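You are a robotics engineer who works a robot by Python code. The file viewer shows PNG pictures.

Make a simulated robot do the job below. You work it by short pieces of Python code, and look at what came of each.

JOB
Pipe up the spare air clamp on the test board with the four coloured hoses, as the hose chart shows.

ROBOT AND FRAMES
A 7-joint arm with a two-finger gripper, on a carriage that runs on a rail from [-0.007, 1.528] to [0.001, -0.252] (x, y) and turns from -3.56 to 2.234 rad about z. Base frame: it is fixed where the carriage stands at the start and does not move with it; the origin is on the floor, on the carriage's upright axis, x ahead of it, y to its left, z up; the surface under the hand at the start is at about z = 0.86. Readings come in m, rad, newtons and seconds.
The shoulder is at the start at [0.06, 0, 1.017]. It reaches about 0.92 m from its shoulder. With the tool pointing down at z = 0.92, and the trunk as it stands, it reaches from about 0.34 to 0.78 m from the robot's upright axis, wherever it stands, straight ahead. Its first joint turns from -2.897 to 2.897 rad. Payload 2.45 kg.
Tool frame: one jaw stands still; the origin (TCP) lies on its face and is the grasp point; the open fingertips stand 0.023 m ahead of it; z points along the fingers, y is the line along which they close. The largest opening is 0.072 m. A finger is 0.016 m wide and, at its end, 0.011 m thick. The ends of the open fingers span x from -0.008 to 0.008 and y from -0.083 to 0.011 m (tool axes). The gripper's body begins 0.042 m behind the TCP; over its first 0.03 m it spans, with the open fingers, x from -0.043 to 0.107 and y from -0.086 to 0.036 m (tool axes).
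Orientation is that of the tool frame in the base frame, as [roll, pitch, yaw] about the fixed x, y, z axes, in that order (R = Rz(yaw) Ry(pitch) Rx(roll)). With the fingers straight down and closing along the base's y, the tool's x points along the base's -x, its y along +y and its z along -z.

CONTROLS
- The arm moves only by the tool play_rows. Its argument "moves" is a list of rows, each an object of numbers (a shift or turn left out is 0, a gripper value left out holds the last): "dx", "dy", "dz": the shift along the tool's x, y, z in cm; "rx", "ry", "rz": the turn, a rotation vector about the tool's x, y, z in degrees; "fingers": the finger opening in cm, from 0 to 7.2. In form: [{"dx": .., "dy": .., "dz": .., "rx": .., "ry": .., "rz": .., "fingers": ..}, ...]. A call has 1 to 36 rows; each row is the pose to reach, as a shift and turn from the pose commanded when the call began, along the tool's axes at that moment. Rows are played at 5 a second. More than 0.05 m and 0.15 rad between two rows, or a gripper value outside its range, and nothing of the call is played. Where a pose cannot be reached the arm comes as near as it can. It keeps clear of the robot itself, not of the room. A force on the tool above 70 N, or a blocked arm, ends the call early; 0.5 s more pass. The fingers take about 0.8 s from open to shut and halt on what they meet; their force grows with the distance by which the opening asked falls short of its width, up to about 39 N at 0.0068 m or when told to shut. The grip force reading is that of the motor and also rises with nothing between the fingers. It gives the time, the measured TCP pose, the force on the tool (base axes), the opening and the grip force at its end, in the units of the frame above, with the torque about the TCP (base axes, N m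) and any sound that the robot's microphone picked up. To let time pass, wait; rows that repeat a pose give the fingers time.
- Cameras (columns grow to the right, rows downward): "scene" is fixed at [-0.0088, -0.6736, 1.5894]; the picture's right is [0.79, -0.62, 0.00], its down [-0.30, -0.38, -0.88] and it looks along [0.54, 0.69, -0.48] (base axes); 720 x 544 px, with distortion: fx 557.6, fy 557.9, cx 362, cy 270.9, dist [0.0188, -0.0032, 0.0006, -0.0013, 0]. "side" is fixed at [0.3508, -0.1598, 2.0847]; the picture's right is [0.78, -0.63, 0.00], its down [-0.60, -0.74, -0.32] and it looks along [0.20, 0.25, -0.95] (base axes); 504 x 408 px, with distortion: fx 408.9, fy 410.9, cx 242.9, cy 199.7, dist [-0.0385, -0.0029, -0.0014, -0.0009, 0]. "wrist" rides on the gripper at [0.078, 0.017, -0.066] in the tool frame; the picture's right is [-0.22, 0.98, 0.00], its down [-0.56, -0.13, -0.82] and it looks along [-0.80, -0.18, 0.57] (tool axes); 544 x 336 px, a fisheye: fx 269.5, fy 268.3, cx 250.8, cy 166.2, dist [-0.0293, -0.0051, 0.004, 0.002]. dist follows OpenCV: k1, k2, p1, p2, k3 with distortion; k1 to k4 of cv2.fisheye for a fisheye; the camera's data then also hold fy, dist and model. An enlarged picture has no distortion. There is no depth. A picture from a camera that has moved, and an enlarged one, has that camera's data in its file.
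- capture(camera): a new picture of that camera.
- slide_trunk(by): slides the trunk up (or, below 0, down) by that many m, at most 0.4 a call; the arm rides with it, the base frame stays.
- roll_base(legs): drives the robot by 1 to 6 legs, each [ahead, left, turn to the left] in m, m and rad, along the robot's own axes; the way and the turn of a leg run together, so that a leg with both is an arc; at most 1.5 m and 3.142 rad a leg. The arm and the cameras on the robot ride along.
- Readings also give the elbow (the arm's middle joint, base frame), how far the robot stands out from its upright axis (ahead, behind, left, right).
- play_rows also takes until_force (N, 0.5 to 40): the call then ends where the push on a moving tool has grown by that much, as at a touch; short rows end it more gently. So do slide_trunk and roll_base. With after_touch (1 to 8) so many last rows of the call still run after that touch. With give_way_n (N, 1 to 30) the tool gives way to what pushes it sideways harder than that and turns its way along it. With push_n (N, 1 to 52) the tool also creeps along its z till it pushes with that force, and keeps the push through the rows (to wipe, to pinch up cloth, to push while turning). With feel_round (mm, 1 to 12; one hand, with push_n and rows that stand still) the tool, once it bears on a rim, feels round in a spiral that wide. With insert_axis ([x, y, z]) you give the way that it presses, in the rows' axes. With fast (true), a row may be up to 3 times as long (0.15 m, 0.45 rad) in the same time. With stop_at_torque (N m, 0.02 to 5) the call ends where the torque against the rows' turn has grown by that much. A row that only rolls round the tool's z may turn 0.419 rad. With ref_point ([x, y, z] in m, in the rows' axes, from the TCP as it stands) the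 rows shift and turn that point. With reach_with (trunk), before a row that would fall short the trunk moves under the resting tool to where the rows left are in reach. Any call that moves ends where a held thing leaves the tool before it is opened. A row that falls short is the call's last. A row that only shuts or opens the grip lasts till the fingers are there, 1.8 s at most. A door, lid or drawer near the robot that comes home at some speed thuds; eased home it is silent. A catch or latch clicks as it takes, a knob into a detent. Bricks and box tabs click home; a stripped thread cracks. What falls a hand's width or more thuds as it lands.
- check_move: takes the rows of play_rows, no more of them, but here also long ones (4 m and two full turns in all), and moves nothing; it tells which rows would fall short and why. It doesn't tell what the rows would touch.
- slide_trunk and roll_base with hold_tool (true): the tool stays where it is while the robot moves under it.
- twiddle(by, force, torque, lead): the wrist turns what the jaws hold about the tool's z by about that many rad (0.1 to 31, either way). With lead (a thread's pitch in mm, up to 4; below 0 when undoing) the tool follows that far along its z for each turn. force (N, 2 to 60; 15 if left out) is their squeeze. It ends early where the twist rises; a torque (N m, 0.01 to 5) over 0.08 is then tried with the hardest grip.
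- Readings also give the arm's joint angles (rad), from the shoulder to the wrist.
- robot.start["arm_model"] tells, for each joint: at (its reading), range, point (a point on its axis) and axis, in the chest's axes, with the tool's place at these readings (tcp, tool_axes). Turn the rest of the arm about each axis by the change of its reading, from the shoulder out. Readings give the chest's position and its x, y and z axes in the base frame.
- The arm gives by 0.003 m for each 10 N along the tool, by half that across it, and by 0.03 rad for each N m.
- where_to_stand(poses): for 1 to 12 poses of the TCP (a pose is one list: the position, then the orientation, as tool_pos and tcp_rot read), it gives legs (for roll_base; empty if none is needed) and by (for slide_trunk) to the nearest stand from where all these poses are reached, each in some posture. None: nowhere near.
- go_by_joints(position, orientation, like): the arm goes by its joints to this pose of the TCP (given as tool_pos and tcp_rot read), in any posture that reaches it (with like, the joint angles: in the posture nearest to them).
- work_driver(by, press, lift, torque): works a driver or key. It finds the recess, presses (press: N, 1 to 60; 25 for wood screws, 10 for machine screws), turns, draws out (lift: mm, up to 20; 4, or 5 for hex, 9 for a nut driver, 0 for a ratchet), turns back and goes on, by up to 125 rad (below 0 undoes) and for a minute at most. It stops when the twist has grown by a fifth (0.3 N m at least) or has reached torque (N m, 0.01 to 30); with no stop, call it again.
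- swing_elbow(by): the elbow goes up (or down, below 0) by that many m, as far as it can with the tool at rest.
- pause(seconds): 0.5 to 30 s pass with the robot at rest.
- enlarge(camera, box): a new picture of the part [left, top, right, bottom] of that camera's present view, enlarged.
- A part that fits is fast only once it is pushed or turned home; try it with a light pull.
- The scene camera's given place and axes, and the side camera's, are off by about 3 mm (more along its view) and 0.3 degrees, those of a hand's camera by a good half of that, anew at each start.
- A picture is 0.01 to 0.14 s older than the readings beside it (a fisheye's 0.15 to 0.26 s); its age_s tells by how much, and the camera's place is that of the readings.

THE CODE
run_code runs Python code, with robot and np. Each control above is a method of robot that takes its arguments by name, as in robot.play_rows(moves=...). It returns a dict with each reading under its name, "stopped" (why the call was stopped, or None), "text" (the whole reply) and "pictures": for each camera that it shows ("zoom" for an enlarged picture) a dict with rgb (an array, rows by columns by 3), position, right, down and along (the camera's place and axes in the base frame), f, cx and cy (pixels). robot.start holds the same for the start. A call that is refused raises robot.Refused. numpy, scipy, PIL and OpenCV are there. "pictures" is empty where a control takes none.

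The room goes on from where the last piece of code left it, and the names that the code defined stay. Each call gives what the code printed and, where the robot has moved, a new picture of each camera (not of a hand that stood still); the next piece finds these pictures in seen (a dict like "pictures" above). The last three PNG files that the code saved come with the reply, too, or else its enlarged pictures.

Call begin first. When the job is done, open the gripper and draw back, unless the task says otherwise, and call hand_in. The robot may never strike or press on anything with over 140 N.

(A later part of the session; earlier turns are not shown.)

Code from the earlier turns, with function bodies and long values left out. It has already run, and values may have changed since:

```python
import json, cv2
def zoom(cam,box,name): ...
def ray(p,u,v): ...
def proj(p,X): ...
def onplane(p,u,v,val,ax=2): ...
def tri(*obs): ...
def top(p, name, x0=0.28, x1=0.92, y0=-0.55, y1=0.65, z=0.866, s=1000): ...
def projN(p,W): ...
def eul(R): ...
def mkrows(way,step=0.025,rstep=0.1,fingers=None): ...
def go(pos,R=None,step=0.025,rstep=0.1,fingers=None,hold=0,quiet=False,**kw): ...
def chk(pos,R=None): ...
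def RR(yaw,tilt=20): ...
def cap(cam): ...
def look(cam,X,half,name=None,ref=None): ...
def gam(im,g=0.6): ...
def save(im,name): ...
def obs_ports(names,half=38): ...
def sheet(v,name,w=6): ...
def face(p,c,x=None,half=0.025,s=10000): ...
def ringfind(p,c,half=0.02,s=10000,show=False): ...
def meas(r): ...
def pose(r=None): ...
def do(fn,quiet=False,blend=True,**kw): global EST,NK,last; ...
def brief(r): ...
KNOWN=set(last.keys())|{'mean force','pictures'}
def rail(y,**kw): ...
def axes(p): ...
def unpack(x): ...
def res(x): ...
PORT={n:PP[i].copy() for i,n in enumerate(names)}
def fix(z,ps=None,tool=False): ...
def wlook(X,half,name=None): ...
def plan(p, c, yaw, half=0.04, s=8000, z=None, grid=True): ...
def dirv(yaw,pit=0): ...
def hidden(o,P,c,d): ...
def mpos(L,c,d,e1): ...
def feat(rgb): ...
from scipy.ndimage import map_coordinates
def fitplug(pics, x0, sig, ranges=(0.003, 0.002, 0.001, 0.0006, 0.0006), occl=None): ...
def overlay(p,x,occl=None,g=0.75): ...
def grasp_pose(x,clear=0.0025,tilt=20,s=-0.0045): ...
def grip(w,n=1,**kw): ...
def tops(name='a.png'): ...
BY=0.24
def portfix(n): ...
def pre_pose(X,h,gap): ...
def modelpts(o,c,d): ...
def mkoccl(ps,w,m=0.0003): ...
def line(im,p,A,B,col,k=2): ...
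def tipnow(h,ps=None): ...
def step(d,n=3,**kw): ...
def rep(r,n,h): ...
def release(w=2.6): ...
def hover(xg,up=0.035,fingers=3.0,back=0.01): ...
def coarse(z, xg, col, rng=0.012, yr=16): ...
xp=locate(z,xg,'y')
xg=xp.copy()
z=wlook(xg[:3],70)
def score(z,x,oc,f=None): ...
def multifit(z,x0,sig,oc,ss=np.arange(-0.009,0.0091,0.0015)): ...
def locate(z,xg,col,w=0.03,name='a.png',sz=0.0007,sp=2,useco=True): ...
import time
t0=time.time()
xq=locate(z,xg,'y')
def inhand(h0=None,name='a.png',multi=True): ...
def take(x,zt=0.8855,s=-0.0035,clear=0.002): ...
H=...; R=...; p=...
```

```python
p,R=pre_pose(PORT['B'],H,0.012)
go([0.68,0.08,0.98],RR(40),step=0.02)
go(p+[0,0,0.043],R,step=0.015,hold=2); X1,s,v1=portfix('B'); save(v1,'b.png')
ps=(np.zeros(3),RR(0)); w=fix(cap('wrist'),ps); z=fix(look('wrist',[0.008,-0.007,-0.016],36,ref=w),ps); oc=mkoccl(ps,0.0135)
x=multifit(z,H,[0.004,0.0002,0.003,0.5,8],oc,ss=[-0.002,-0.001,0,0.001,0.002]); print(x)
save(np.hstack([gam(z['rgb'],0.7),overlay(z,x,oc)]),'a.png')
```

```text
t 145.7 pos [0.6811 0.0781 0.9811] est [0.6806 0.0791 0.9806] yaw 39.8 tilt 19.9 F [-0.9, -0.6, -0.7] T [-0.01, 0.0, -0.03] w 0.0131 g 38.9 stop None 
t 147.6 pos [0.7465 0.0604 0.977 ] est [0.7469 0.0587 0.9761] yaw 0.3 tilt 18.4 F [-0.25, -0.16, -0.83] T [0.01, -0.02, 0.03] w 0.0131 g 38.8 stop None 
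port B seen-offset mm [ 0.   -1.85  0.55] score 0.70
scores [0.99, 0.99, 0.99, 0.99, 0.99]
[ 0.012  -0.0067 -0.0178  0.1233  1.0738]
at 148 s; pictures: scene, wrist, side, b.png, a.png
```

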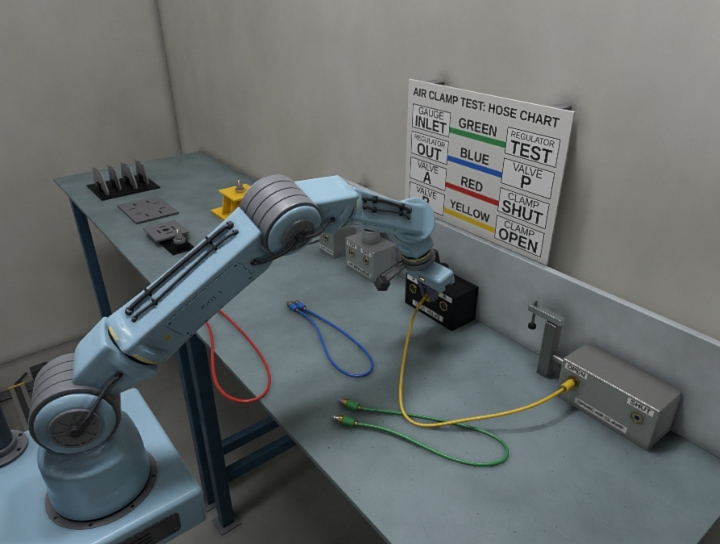

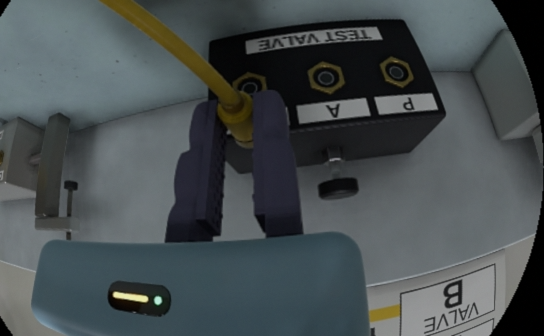

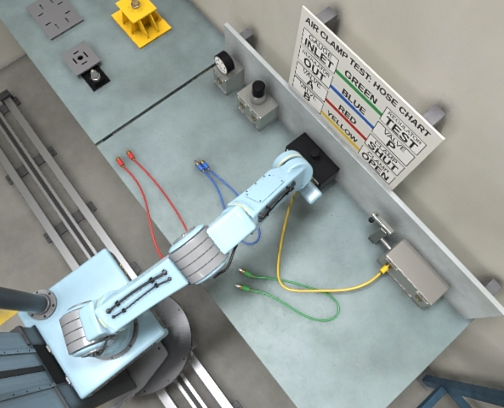

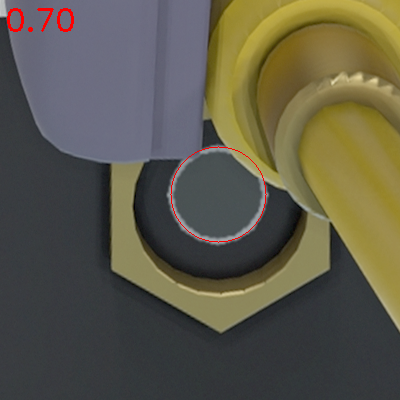

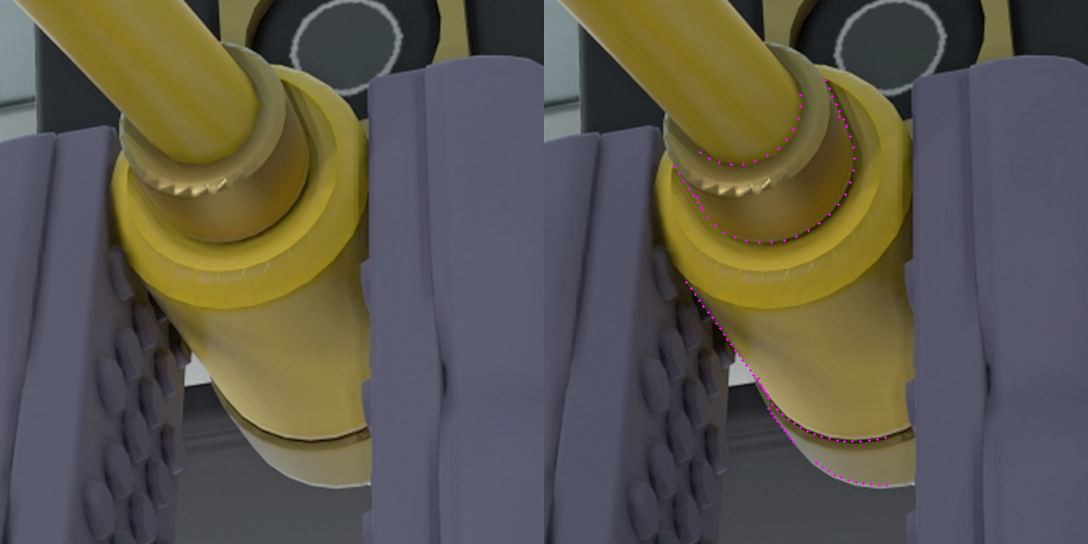

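```python
def insert(n,h,X):
    p,R=pre_pose(X,h,0.010); go(p,R,step=0.01,hold=1,blend=False,quiet=True)
    p,R=pre_pose(X,h,0.002); r=go(p,R,step=0.004,hold=2,blend=False)
    snap=False
    for i in range(22):
        F=np.array(r['mean force']); lat=np.array([0,F[1],F[2]]); lat=np.where(np.abs(lat)>1.5,np.clip(lat*0.00015,-0.0006,0.0006),0)
        r=step(0.0015*dirv(BY)+lat); rep(r,n,h); snap|='snap' in str(r.get('heard',''))
        dm=(tipnow(h,meas(r))-PORT[n])[0]; f=-r['mean force'][0]
        if r['stopped'] or (f>9 and dm<0.0025): print('BLOCKED'); return False
        if snap and f>19: break
        if f>30: print('NO SNAP'); return False
    for i in range(14):
        f=-r['mean force'][0]
        r=step(-(0.0025 if f>8 else 0.001)*dirv(BY)); rep(r,n,h)
        if r['mean force'][0]>4.5: break
    ok=r['mean force'][0]>4.5 and (tipnow(h,meas(r))-PORT[n])[0]>0.011
    for i in range(6):
        F=np.array(r['mean force'])
        if np.linalg.norm(F)<1.5: break
        r=step(F*0.00025); rep(r,n,h)
    print('snap',snap,'held',ok); return snap and ok
H=x; ok=insert('B',H,X1-[0,0,0.0002])
```

```text
t 150.3 pos [0.7553 0.0569 0.9314] est [0.7556 0.0563 0.9333] yaw 0.5 tilt 18.8 F [0.49, -0.65, -0.79] T [0.04, 0.03, 0.01] w 0.0131 g 39.0 stop None 
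cmd depth -0.5 meas [-0.3 -2.1 -0.9] F [-0.09, -0.2, -0.31] T [-0.03, -0.05, 0.03] w 0.0131 None {}
cmd depth 1.0 meas [ 0.2 -2.5 -1.3] F [-1.66, 0.59, -0.91] T [0.05, 0.02, 0.07] w 0.0131 None {}
cmd depth 2.5 meas [ 2.2 -0.5  0.7] F [-2.72, 3.33, -0.31] T [0.04, 0.05, 0.18] w 0.0131 None {}
cmd depth 4.0 meas [2.7 0.4 0.6] F [-3.08, 3.23, 1.55] T [0.05, -0.03, 0.13] w 0.0131 None {}
cmd depth 5.5 meas [3.5 0.1 0.8] F [-3.66, 1.59, 0.07] T [0.04, 0.04, 0.08] w 0.0131 None {}
cmd depth 7.0 meas [ 5.1 -0.1 -0.5] F [-4.25, 2.53, -0.44] T [0.07, 0.08, 0.12] w 0.0131 None {}
cmd depth 8.5 meas [ 6.8 -0.2  1.1] F [-5.44, 1.39, -0.96] T [0.03, 0.12, 0.04] w 0.0131 None {}
cmd depth 10.0 meas [ 7.  -0.3  1. ] F [-6.78, 1.66, 0.6] T [0.04, 0.06, 0.04] w 0.0131 None {}
cmd depth 11.5 meas [9.  0.2 0.4] F [-9.01, 1.77, -0.06] T [0.05, 0.19, -0.01] w 0.0131 None {}
cmd depth 13.0 meas [7.9 0.1 0.3] F [-11.94, 0.1, 1.43] T [0.02, 0.18, -0.08] w 0.0131 None {}
cmd depth 14.5 meas [ 9.5 -0.6 -0.2] F [-13.59, -0.62, 1.26] T [-0.01, 0.18, -0.09] w 0.0131 None {}
cmd depth 16.0 meas [10.4  0.1 -0.8] F [-11.82, -0.75, 1.62] T [-0.05, 0.15, -0.08] w 0.0131 None {'heard': 'snap'}
cmd depth 17.5 meas [11.5 -0.2 -0.3] F [-12.38, 0.76, -0.11] T [0.02, 0.22, -0.03] w 0.0131 None {}
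cmd depth 19.0 meas [11.5 -0.2 -0.3] F [-19.92, 0.5, 1.16] T [-0.01, 0.24, -0.08] w 0.0131 None {}
cmd depth 16.5 meas [11.5 -0.  -0.3] F [-9.95, 0.08, -0.38] T [-0.02, 0.19, -0.05] w 0.0131 None {}
cmd depth 14.0 meas [11.4 -0.1 -0.3] F [-3.7, -0.2, -0.4] T [0.02, 0.13, -0.06] w 0.0131 None {}
cmd depth 13.0 meas [11.4 -0.1 -0.3] F [0.03, -0.1, -0.5] T [0.02, 0.08, 0.01] w 0.0131 None {}
cmd depth 12.0 meas [11.4 -0.1 -0.2] F [1.03, 0.68, -0.1] T [-0.02, 0.01, 0.02] w 0.0131 None {}
cmd depth 11.0 meas [11.4 -0.1 -0.2] F [4.23, 1.29, -0.63] T [0.0, -0.03, 0.08] w 0.0131 None {}
cmd depth 10.0 meas [12.4  0.3  0.2] F [8.86, 1.08, -0.84] T [-0.03, -0.15, 0.14] w 0.0131 None {}
cmd depth 12.2 meas [12.4  0.4  0.2] F [2.42, -0.49, -0.14] T [-0.01, -0.05, 0.07] w 0.0131 None {}
cmd depth 12.8 meas [12.3  0.4  0. ] F [-0.1, -0.28, 0.26] T [0.02, -0.05, 0.01] w 0.0131 None {}
snap True held True
at 167 s; pictures: scene, wrist, side
```

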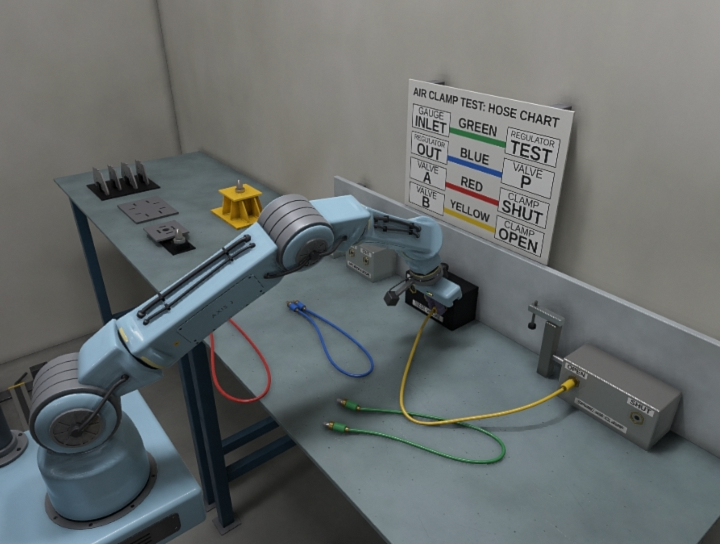

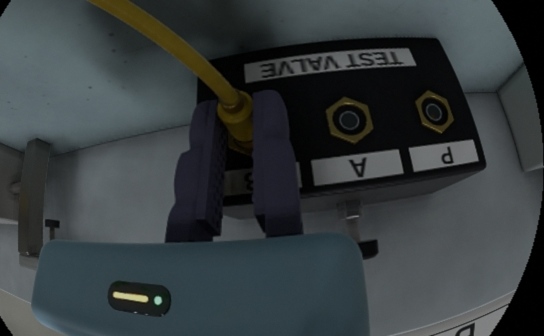

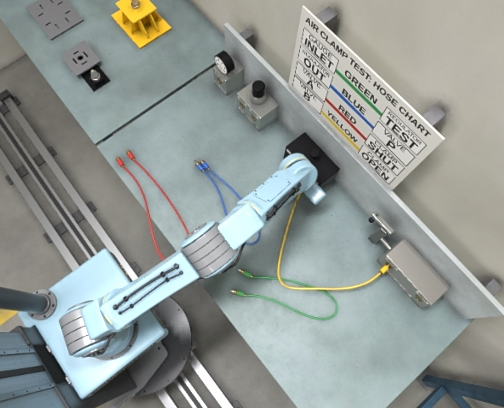

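```python
release()
go([0.66,0.12,1.04],RR(45),fingers=3.0)
rail(0.25)
look('scene',PORT['B']+[-0.012,0,0.0],25,'b.png')
xg=np.array([0.567,0.326,0.868,90,0]); z=hover(xg,up=0.045,back=0.03)
w=fix(cap('wrist')); save(plan(w,[0.575,0.29,0.865],90,half=0.08,s=4000),'c.png')
xb1=locate(z,xg,'b',useco=False)
```

```text
t 167.6 pos [0.7704 0.0587 0.9321] est [0.7704 0.0586 0.9335] yaw 0.4 tilt 18.9 F [-0.19, 0.54, 0.1] T [0.03, -0.02, 0.01] w 0.0262 g 0.1 stop None 
t 170.9 pos [0.7335 0.062  1.0064] est [0.7327 0.0617 1.0079] yaw 0.5 tilt 19.1 F [0.3, -0.2, -0.3] T [0.02, 0.0, 0.0] w 0.0262 g 0.1 stop None 
t 172.9 pos [0.66   0.1202 1.04  ] est [0.66   0.1201 1.04  ] yaw 45.1 tilt 19.8 F [0.6, 0.0, -0.7] T [0.0, 0.02, 0.01] w 0.0305 g 0.1 stop None 
t 174.5 pos [0.6587 0.2796 1.0396] est [0.6587 0.2796 1.0396] yaw 44.8 tilt 19.7 F [-0.7, 0.2, 0.3] T [0.0, 0.01, 0.01] w 0.0305 g 0.1 stop None 
base [0.0018, 0.2541, -0.008]
t 177.6 pos [0.5559 0.2857 0.9299] est [0.5566 0.2853 0.9303] yaw 90.0 tilt 19.9 F [0.49, -0.03, -0.43] T [-0.03, -0.01, 0.03] w 0.0305 g 0.1 stop None 
scores [1.0, 1.0, 1.0, 1.0, 1.0, 1.0, 0.88, 0.8, 0.77, 0.62, 0.62, 0.6, 0.6]
coarse 0.00 [ 0.567  0.326  0.868 90.     0.   ] fine [ 0.568   0.3224  0.8692 91.2706  2.3883]
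at 178 s; pictures: scene, wrist, side, b.png, c.png, a.png
```

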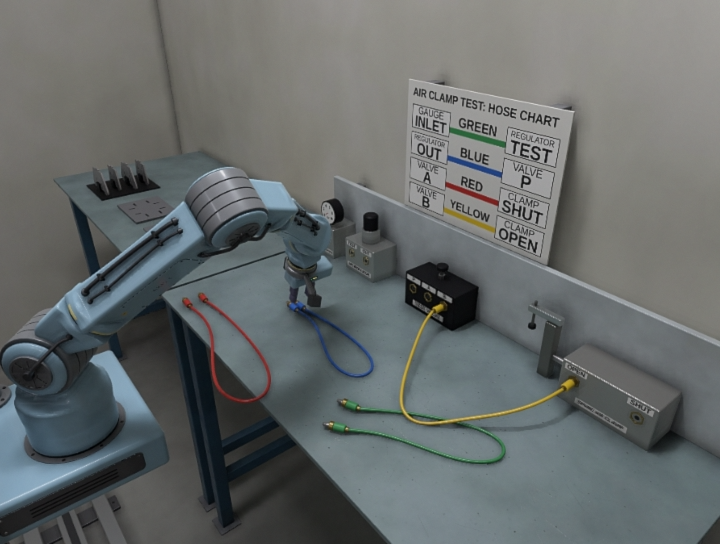

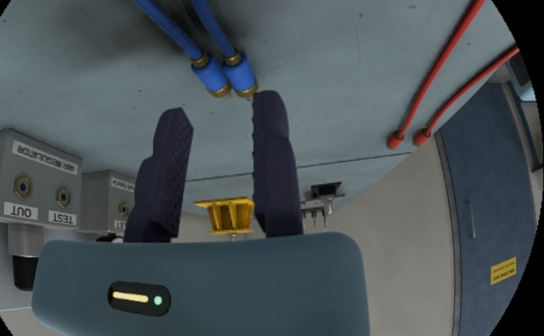

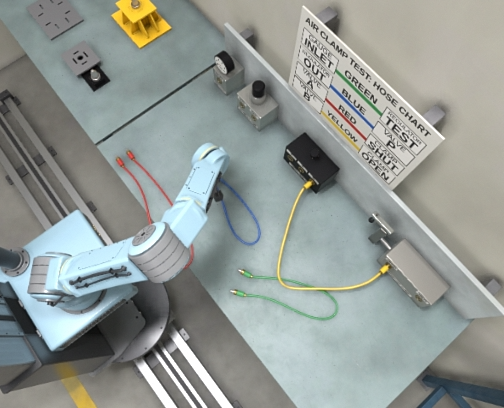

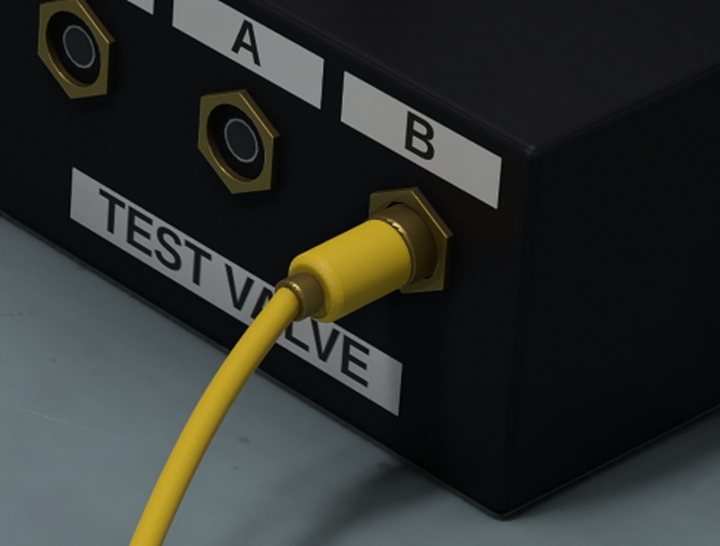

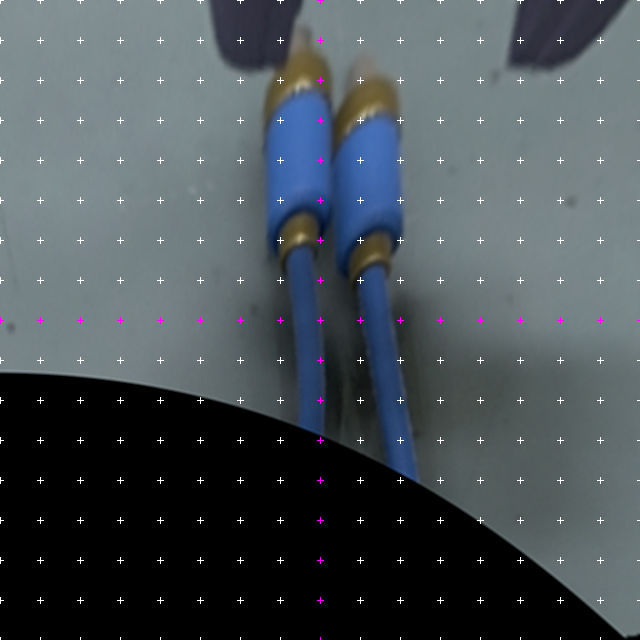

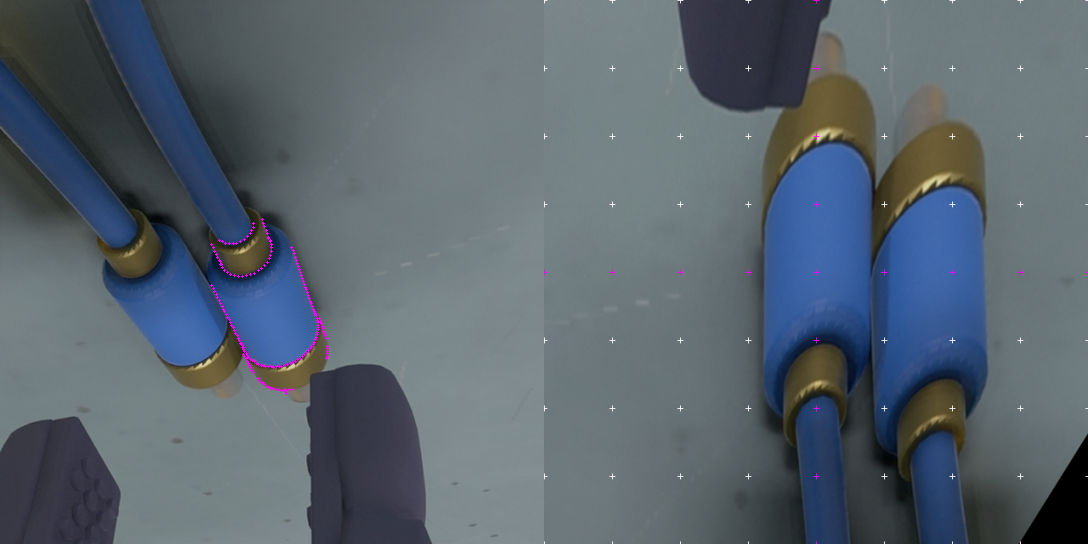

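```python
go([0.583,0.225,0.925],RR(97,5),hold=2,fingers=2.4)
z=wlook([0.587,0.255,0.864],80); save(plan(z,[0.585,0.255,0.864],90,half=0.05,s=8000),'a.png')
```

```text
t 178.7 pos [0.583  0.2246 0.9259] est [0.583  0.2249 0.9252] yaw 97.0 tilt 5.0 F [0.72, -0.93, 0.26] T [0.03, 0.04, -0.01] w 0.0244 g 0.1 stop None
at 179 s; pictures: scene, wrist, side, a.png
```

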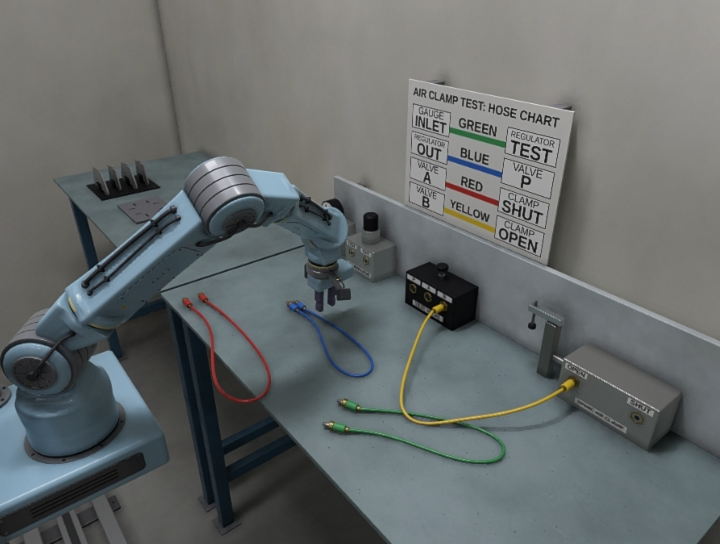

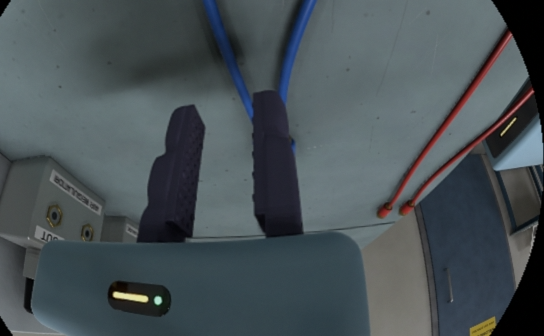

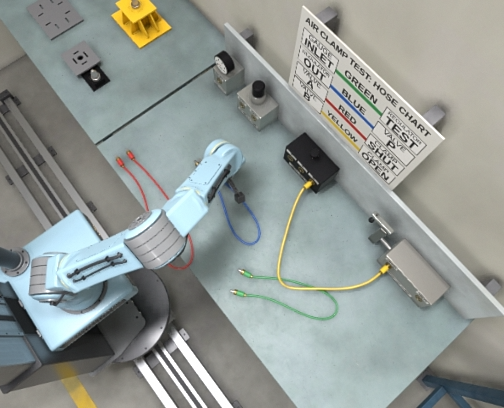

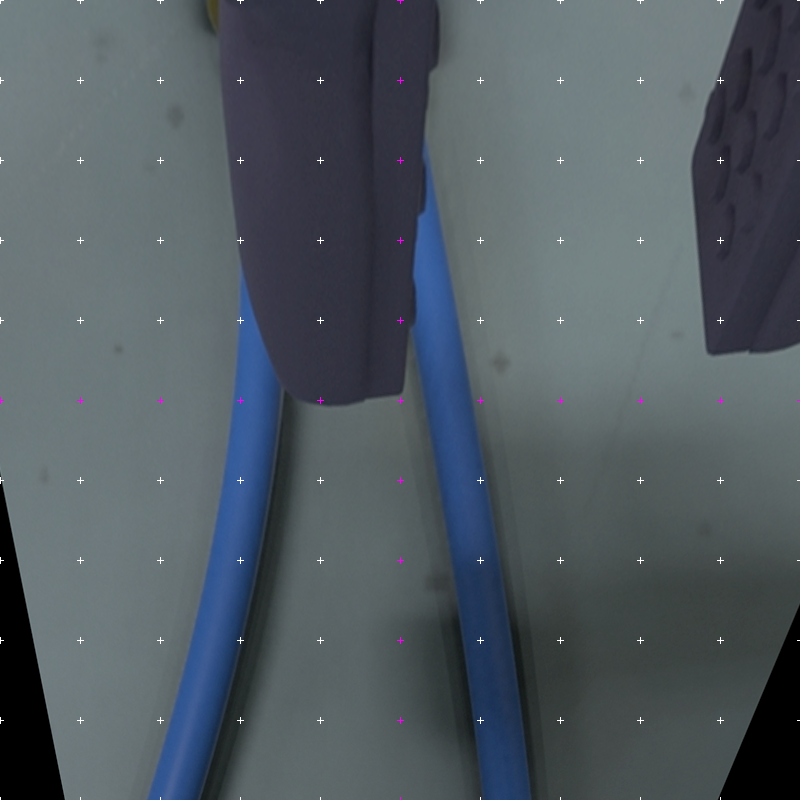

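```python
R=RR(95,5)
go([0.585,0.241,0.90],R,step=0.01,hold=1)
r=go([0.585,0.241,0.885],R,step=0.004,hold=2,until_force=3)
if not r['stopped']:
    go([0.600,0.250,0.885],R,step=0.004,quiet=True)
    go([0.612,0.275,0.885],R,step=0.004,quiet=True)
    go([0.622,0.285,0.885],R,step=0.004,hold=1)
    go([0.619,0.285,0.885],R,step=0.004,quiet=True)
    go([0.612,0.275,0.93],RR(92,20),step=0.012,hold=2)
    z=wlook([0.605,0.315,0.868],80); save(plan(z,[0.60,0.315,0.868],90,half=0.05,s=8000),'a.png')
```

```text
t 179.7 pos [0.586  0.2416 0.9004] est [0.5852 0.2412 0.9001] yaw 95.3 tilt 4.9 F [0.6, -1.1, 0.6] T [-0.02, 0.0, 0.01] w 0.0244 g 0.1 stop None 
t 181.1 pos [0.5869 0.2421 0.8832] est [0.5855 0.2413 0.8845] yaw 95.3 tilt 4.9 F [0.14, -0.03, -0.31] T [0.04, 0.03, 0.01] w 0.0244 g 0.1 stop None 
t 185.7 pos [0.622  0.2845 0.885 ] est [0.622  0.2849 0.885 ] yaw 95.2 tilt 4.9 F [0.0, -0.5, 0.3] T [0.01, -0.02, 0.0] w 0.0244 g 0.0 stop None 
t 187.6 pos [0.6116 0.276  0.9304] est [0.6119 0.2752 0.9301] yaw 91.9 tilt 19.9 F [-0.19, 0.08, 0.51] T [0.0, -0.02, -0.01] w 0.0244 g 0.1 stop None
at 188 s; pictures: scene, wrist, side, a.png
```

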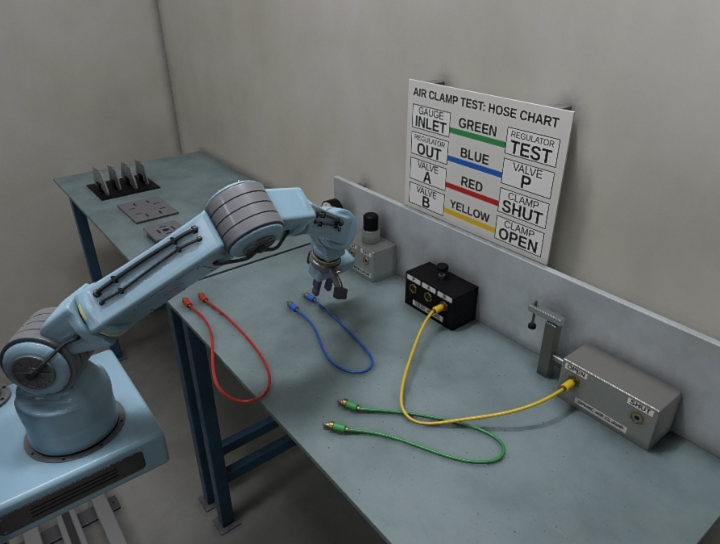

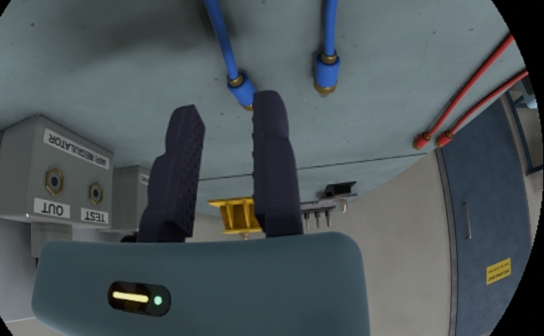

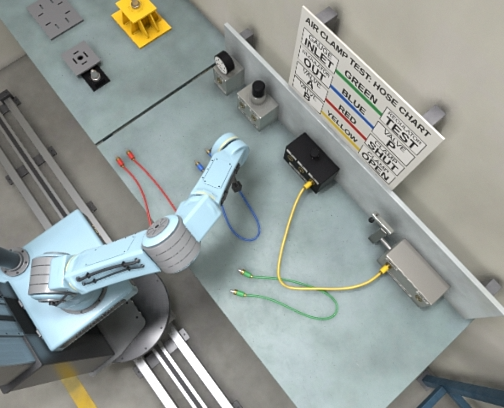

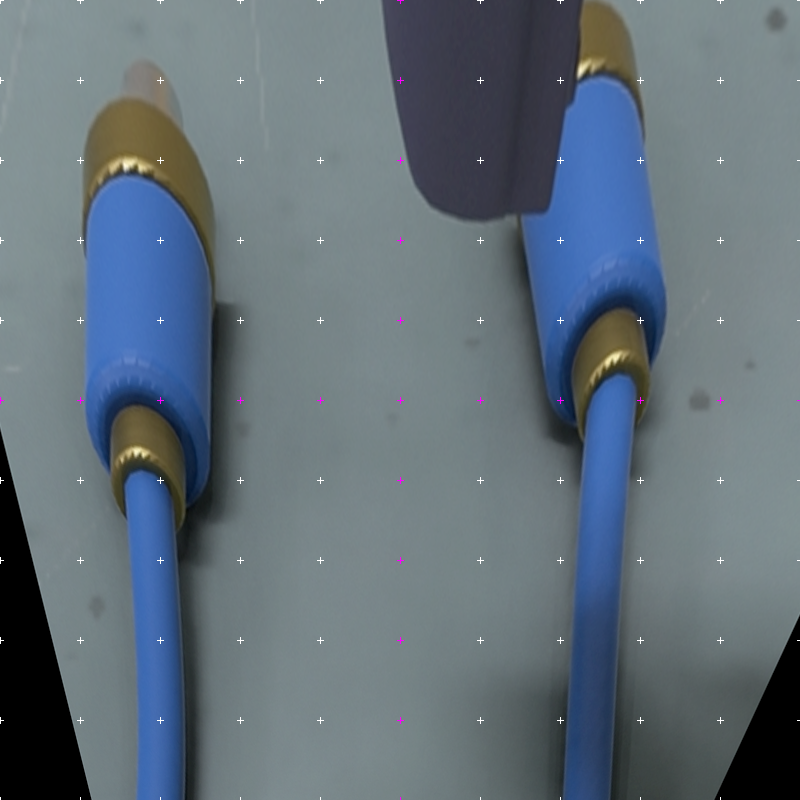

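```python
def inhand(h0=None,name='b.png'):
    ps=(np.zeros(3),RR(0)); w=fix(cap('wrist'),ps); z=fix(look('wrist',[0.008,-0.007,-0.016],36,ref=w),ps); oc=mkoccl(ps,0.0135)
    ss=np.arange(-0.006,0.0061,0.0015) if h0 is None else np.arange(-0.002,0.0021,0.001)
    h0=np.array([0.012,-0.0067,-0.0175,0,0]) if h0 is None else np.array(h0)
    h0[1]=-0.0067; h0[3]=0
    x=multifit(z,h0,[0.004,0.0002,0.003,0.5,8],oc,ss=ss)
    print('inhand',x,'tip',x[:3]+0.028*dirv(x[3],x[4])); save(np.hstack([gam(z['rgb'],0.7),overlay(z,x,oc)]),name); return x
xg=np.array([0.624,0.333,0.868,98,0]); z=hover(xg,up=0.03,back=0.0); xp=locate(z,xg,'b')
if np.linalg.norm(xp[:2]-xg[:2])<0.008 and take(xp):
    p,R=pose(); go(p+[0,0,0.05],R,step=0.012,hold=2); H=inhand()
```

```text
t 189.9 pos [0.6163 0.318  0.9155] est [0.6158 0.3201 0.9156] yaw 98.2 tilt 20.1 F [-0.09, -0.24, -0.42] T [0.05, 0.02, -0.01] w 0.0302 g 0.1 stop None 
scores [1.0, 1.0, 1.0, 1.0, 1.0, 0.92, 0.87, 0.76, 0.74, 0.74, 0.64, 0.64, 0.64]
coarse 0.99 [ 0.623  0.336  0.868 98.     0.   ] fine [ 0.6231  0.3374  0.8676 98.7796 -0.4367]
t 192.1 pos [0.6139 0.3256 0.885 ] est [0.6149 0.326  0.8854] yaw 98.7 tilt 20.1 F [0.31, -0.07, -0.28] T [-0.04, 0.01, -0.01] w 0.0302 g 0.1 stop None 
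t 193.7 pos [0.6148 0.3275 0.885 ] est [0.6162 0.3267 0.8854] yaw 98.7 tilt 20.1 F [0.03, -0.1, 0.17] T [-0.03, -0.03, 0.02] w 0.0146 g 38.6 stop None 
t 194.2 pos [0.6148 0.3275 0.885 ] est [0.6162 0.3267 0.8854] yaw 98.7 tilt 20.1 F [0.18, -0.04, 0.06] T [-0.03, 0.01, 0.03] w 0.0146 g 38.9 stop None 
t 195.8 pos [0.6154 0.3263 0.9382] est [0.616  0.3266 0.9361] yaw 98.7 tilt 20.1 F [-0.22, -0.42, 0.16] T [-0.02, -0.01, 0.0] w 0.0146 g 38.5 stop None 
scores [1.0, 1.0, 0.88, 0.88, 0.79, 0.61, 0.61, 0.54, 0.48]
inhand [ 0.0062 -0.0071 -0.0173  0.8299  1.4949] tip [ 0.0341 -0.0067 -0.0166]
at 196 s; pictures: scene, wrist, side, a.png, b.png
```

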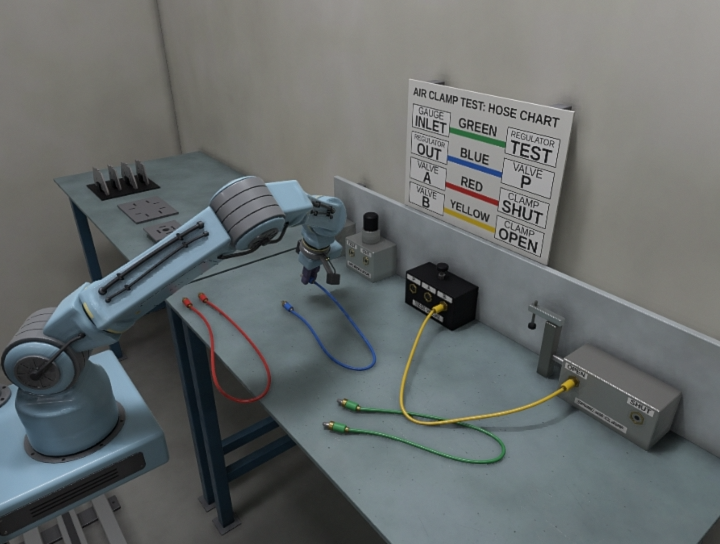

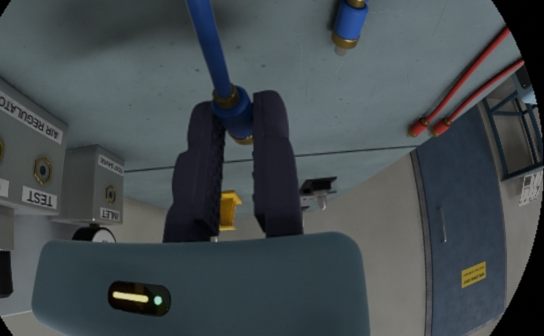

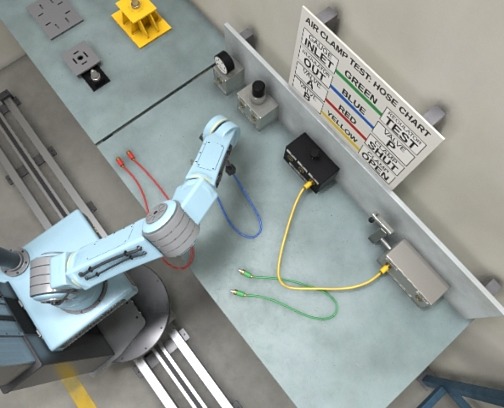

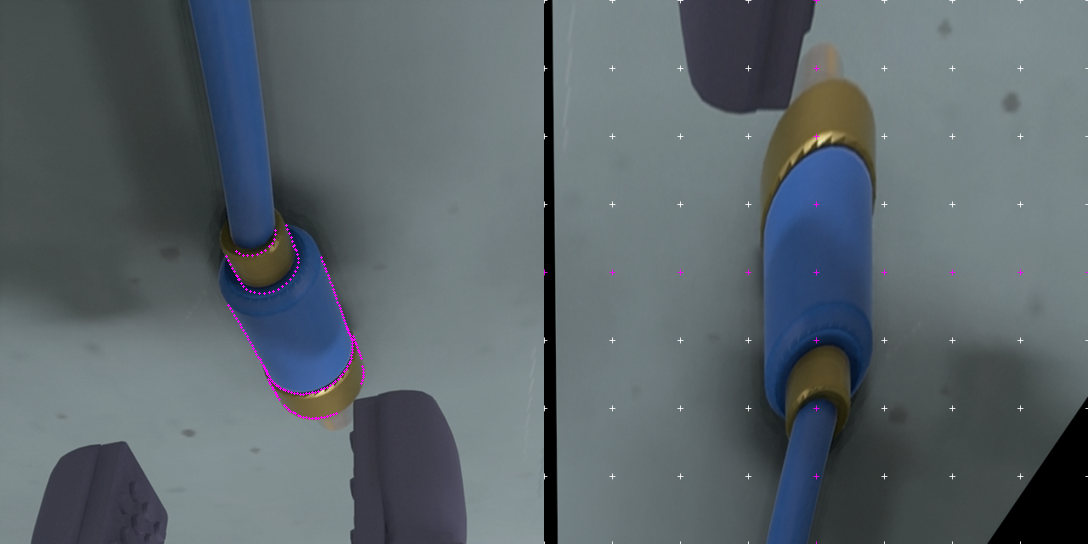

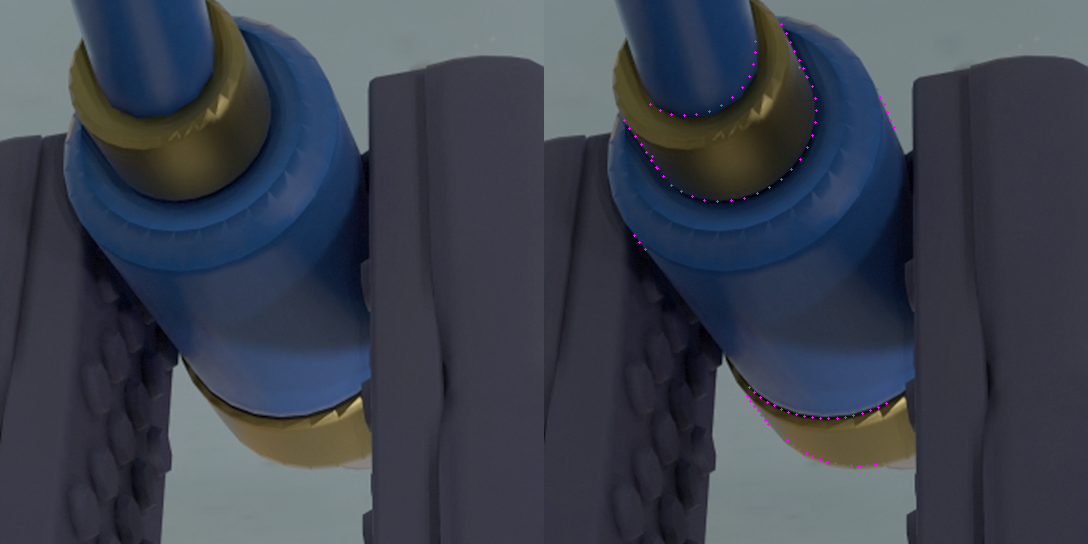

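```python
p,R=pose(); go([p[0],p[1],0.886],R,step=0.008,hold=2,until_force=3)
grip(2.6,3); p,R=pose(); go(p+0.002*R[:,1],R,hold=3)
yaw=np.degrees(np.arctan2(-R[0,1],R[1,1]))
xg=np.r_[p+R@RR(0).T@H[:3],yaw,0]; xg[2]=0.868
z=wlook(xg[:3],60); xp=locate(z,xg,'b',w=0.026,useco=False)
```

```text
t 201.8 pos [0.6177 0.3268 0.8851] est [0.6177 0.3268 0.8851] yaw 98.7 tilt 20.1 F [-0.17, 0.12, 0.57] T [-0.02, 0.01, -0.03] w 0.0146 g 38.6 stop stopped in row 9: the force on the tool changed by as much as was asked; the commanded pose now lies on the row's line, as far along as the tool got {'stopped in row 9': "the force on the tool changed by as much as was asked; the commanded pose now lies on the row's line, as far along as the tool got"}
t 203.6 pos [0.6164 0.3268 0.886 ] est [0.6177 0.3268 0.8851] yaw 98.7 tilt 20.1 F [0.09, 0.04, -0.04] T [-0.01, 0.0, 0.0] w 0.0263 g 0.1 stop None 
t 204.5 pos [0.6133 0.3263 0.8871] est [0.6149 0.3264 0.8858] yaw 98.7 tilt 20.1 F [0.12, 0.08, 0.15] T [0.0, 0.01, 0.01] w 0.0263 g 0.0 stop None 
scores [1.0, 1.0, 1.0, 1.0, 1.0, 1.0, 0.91, 0.74, 0.72, 0.71, 0.7, 0.66, 0.62]
coarse 0.00 [ 0.6238  0.334   0.868  98.7089  0.    ] fine [  0.6254   0.3336   0.8676 100.272    1.2028]
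at 205 s; pictures: scene, wrist, side, a.png
```

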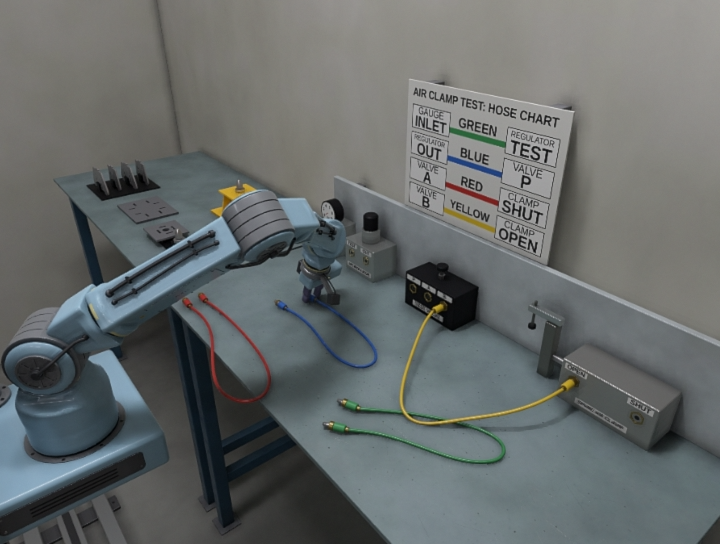

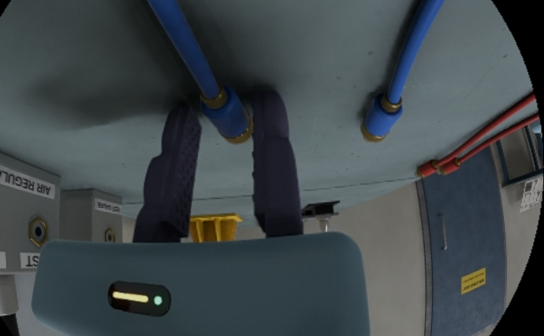

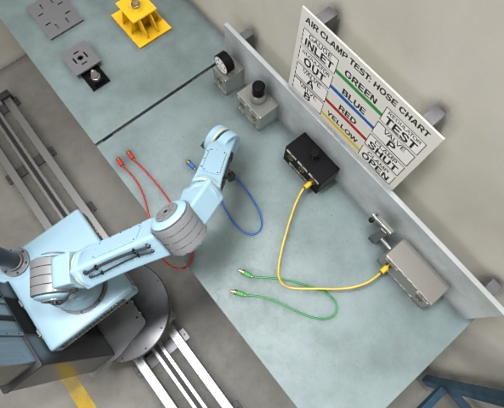

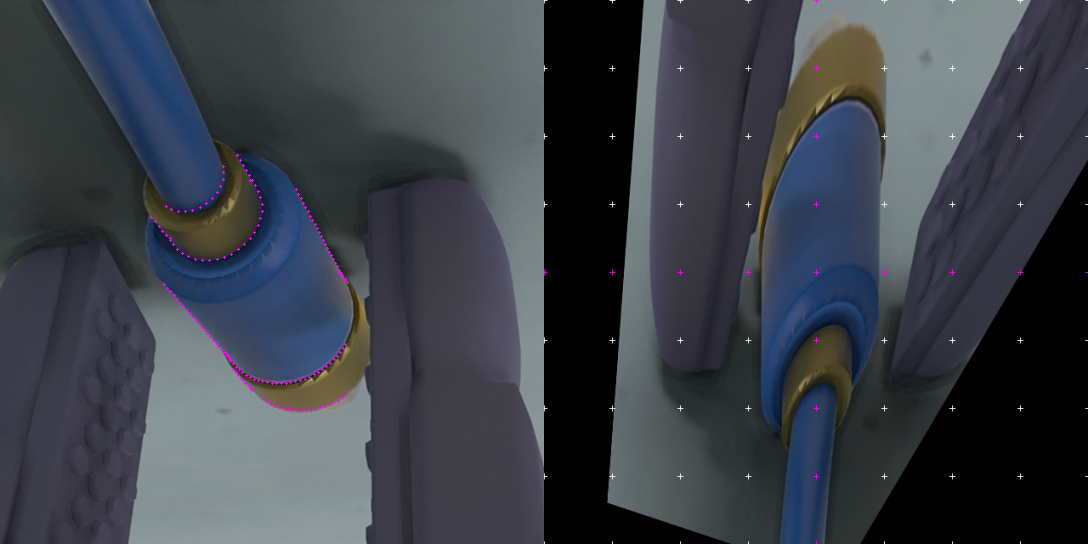

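```python
KNOWN|={'stopped in row %d'%i for i in range(40)}
def take(x,zt=0.8855,s=-0.0055,clear=0.002,col='b',w=0.03,relook=True):
    x=x.copy(); x[2]=0.868; p,R=grasp_pose(x,clear=clear,s=s); p[2]=zt
    if pose()[0][2]>0.90: go([p[0],p[1],0.903],R,step=0.008,hold=1,quiet=True)
    r=go(p,R,step=0.004,hold=2,until_force=3)
    if r['stopped']: return False
    if relook:
        z=wlook(x[:3],60); x2=locate(z,x,col,w=w,useco=False)
        if np.linalg.norm(x2[:2]-x[:2])>0.007: print('moved?'); return False
        x=x2; x[2]=0.868
    p,R=grasp_pose(x,clear=0.0005,s=s); p[2]=zt
    go(p,R,hold=1,quiet=True,blend=False); grip(0); r=grip(0,2); return True
if take(xp,w=0.026):
    p,R=pose(); go(p+[0,0,0.05],R,step=0.012,hold=2); H=inhand()
```

```text
t 205.8 pos [0.6162 0.3199 0.8841] est [0.6162 0.3199 0.8841] yaw 99.9 tilt 20.0 F [-0.19, 0.67, 1.23] T [0.02, -0.01, -0.02] w 0.0263 g 0.1 stop stopped in row 4: the force on the tool changed by as much as was asked; the commanded pose now lies on the row's line, as far along as the tool got
at 206 s; pictures: scene, wrist, side
```

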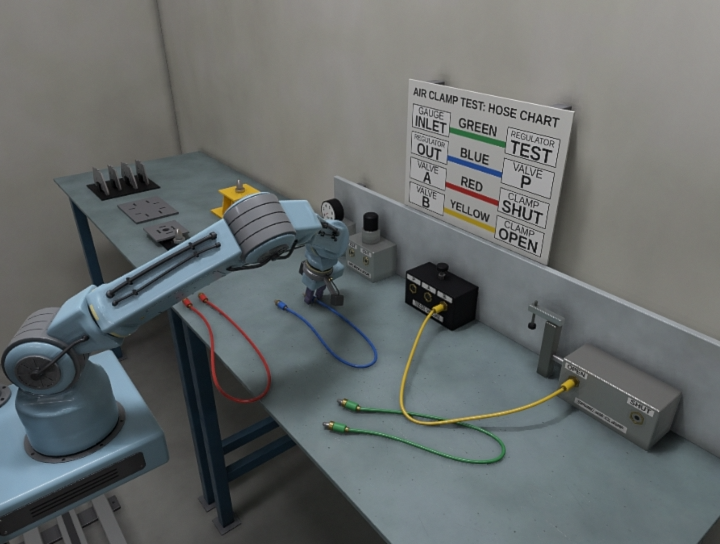

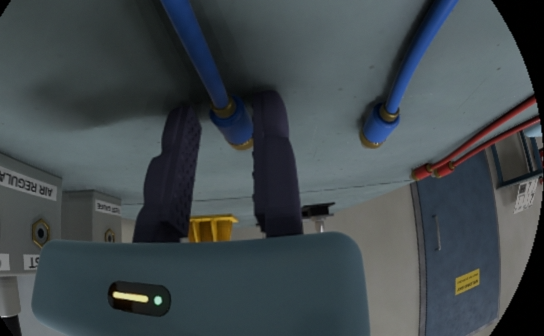

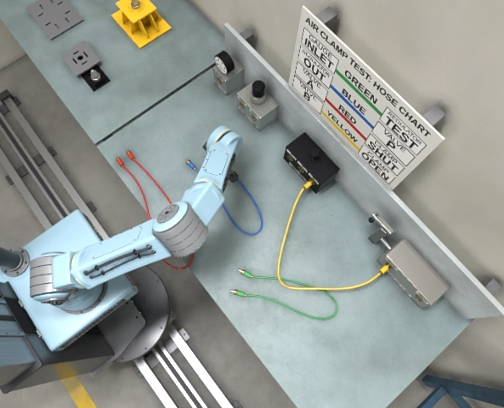

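```python
def close_on(x,col,w,s=-0.0055):
    z=wlook(x[:3],60); x2=locate(z,x,col,w=w,useco=False)
    if np.linalg.norm(x2[:2]-x[:2])>0.007: print('moved?'); return False
    x2[2]=0.868; p,R=grasp_pose(x2,clear=0.0005,s=s); p[2]=pose()[0][2]
    go(p,R,hold=1,quiet=True,blend=False); grip(0); r=grip(0,2); return True
def take(x,col,zt=0.8857,s=-0.0055,clear=0.0025,w=0.03):
    x=x.copy(); x[2]=0.868; p,R=grasp_pose(x,clear=clear,s=s); p[2]=zt
    if pose()[0][2]>0.90: go([p[0],p[1],0.903],R,step=0.008,hold=1,quiet=True)
    r=go(p,R,step=0.004,hold=2,until_force=3)
    if r['stopped']:
        if r['tool_pos'][2]>0.887: return False
        step([0,0,0.0015])
    return close_on(x,col,w,s)
step([0,0,0.0015])
if close_on(xp,'b',0.026):
    p,R=pose(); go(p+[0,0,0.05],R,step=0.012,hold=2); H=inhand()
```

```text
scores [1.0, 1.0, 1.0, 1.0, 0.86, 0.8, 0.77, 0.76, 0.74, 0.74, 0.74, 0.73, 0.69]
coarse 0.00 [  0.6254   0.3336   0.8676 100.272    1.2028] fine [  0.6244   0.3335   0.8665 100.2569   1.1387]
t 208.0 pos [0.6195 0.3221 0.886 ] est [0.6187 0.3203 0.8856] yaw 100.5 tilt 20.1 F [-0.14, 0.11, 0.15] T [0.02, 0.0, 0.0] w 0.0138 g 39.1 stop None 
t 208.5 pos [0.6195 0.3221 0.886 ] est [0.6187 0.3203 0.8856] yaw 100.5 tilt 20.1 F [0.16, 0.24, -0.11] T [-0.01, 0.0, 0.04] w 0.0131 g 38.8 stop None 
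t 210.0 pos [0.6193 0.3186 0.9369] est [0.6188 0.3199 0.9359] yaw 100.5 tilt 20.1 F [0.38, 0.18, -0.01] T [0.01, -0.01, 0.0] w 0.0131 g 38.9 stop None 
scores [1.0, 1.0, 1.0, 1.0, 0.9, 0.89, 0.67, 0.67, 0.66]
inhand [ 0.0108 -0.0066 -0.0182 -0.0269  1.3247] tip [ 0.0388 -0.0067 -0.0176]
at 210 s; pictures: scene, wrist, side, a.png, b.png
```

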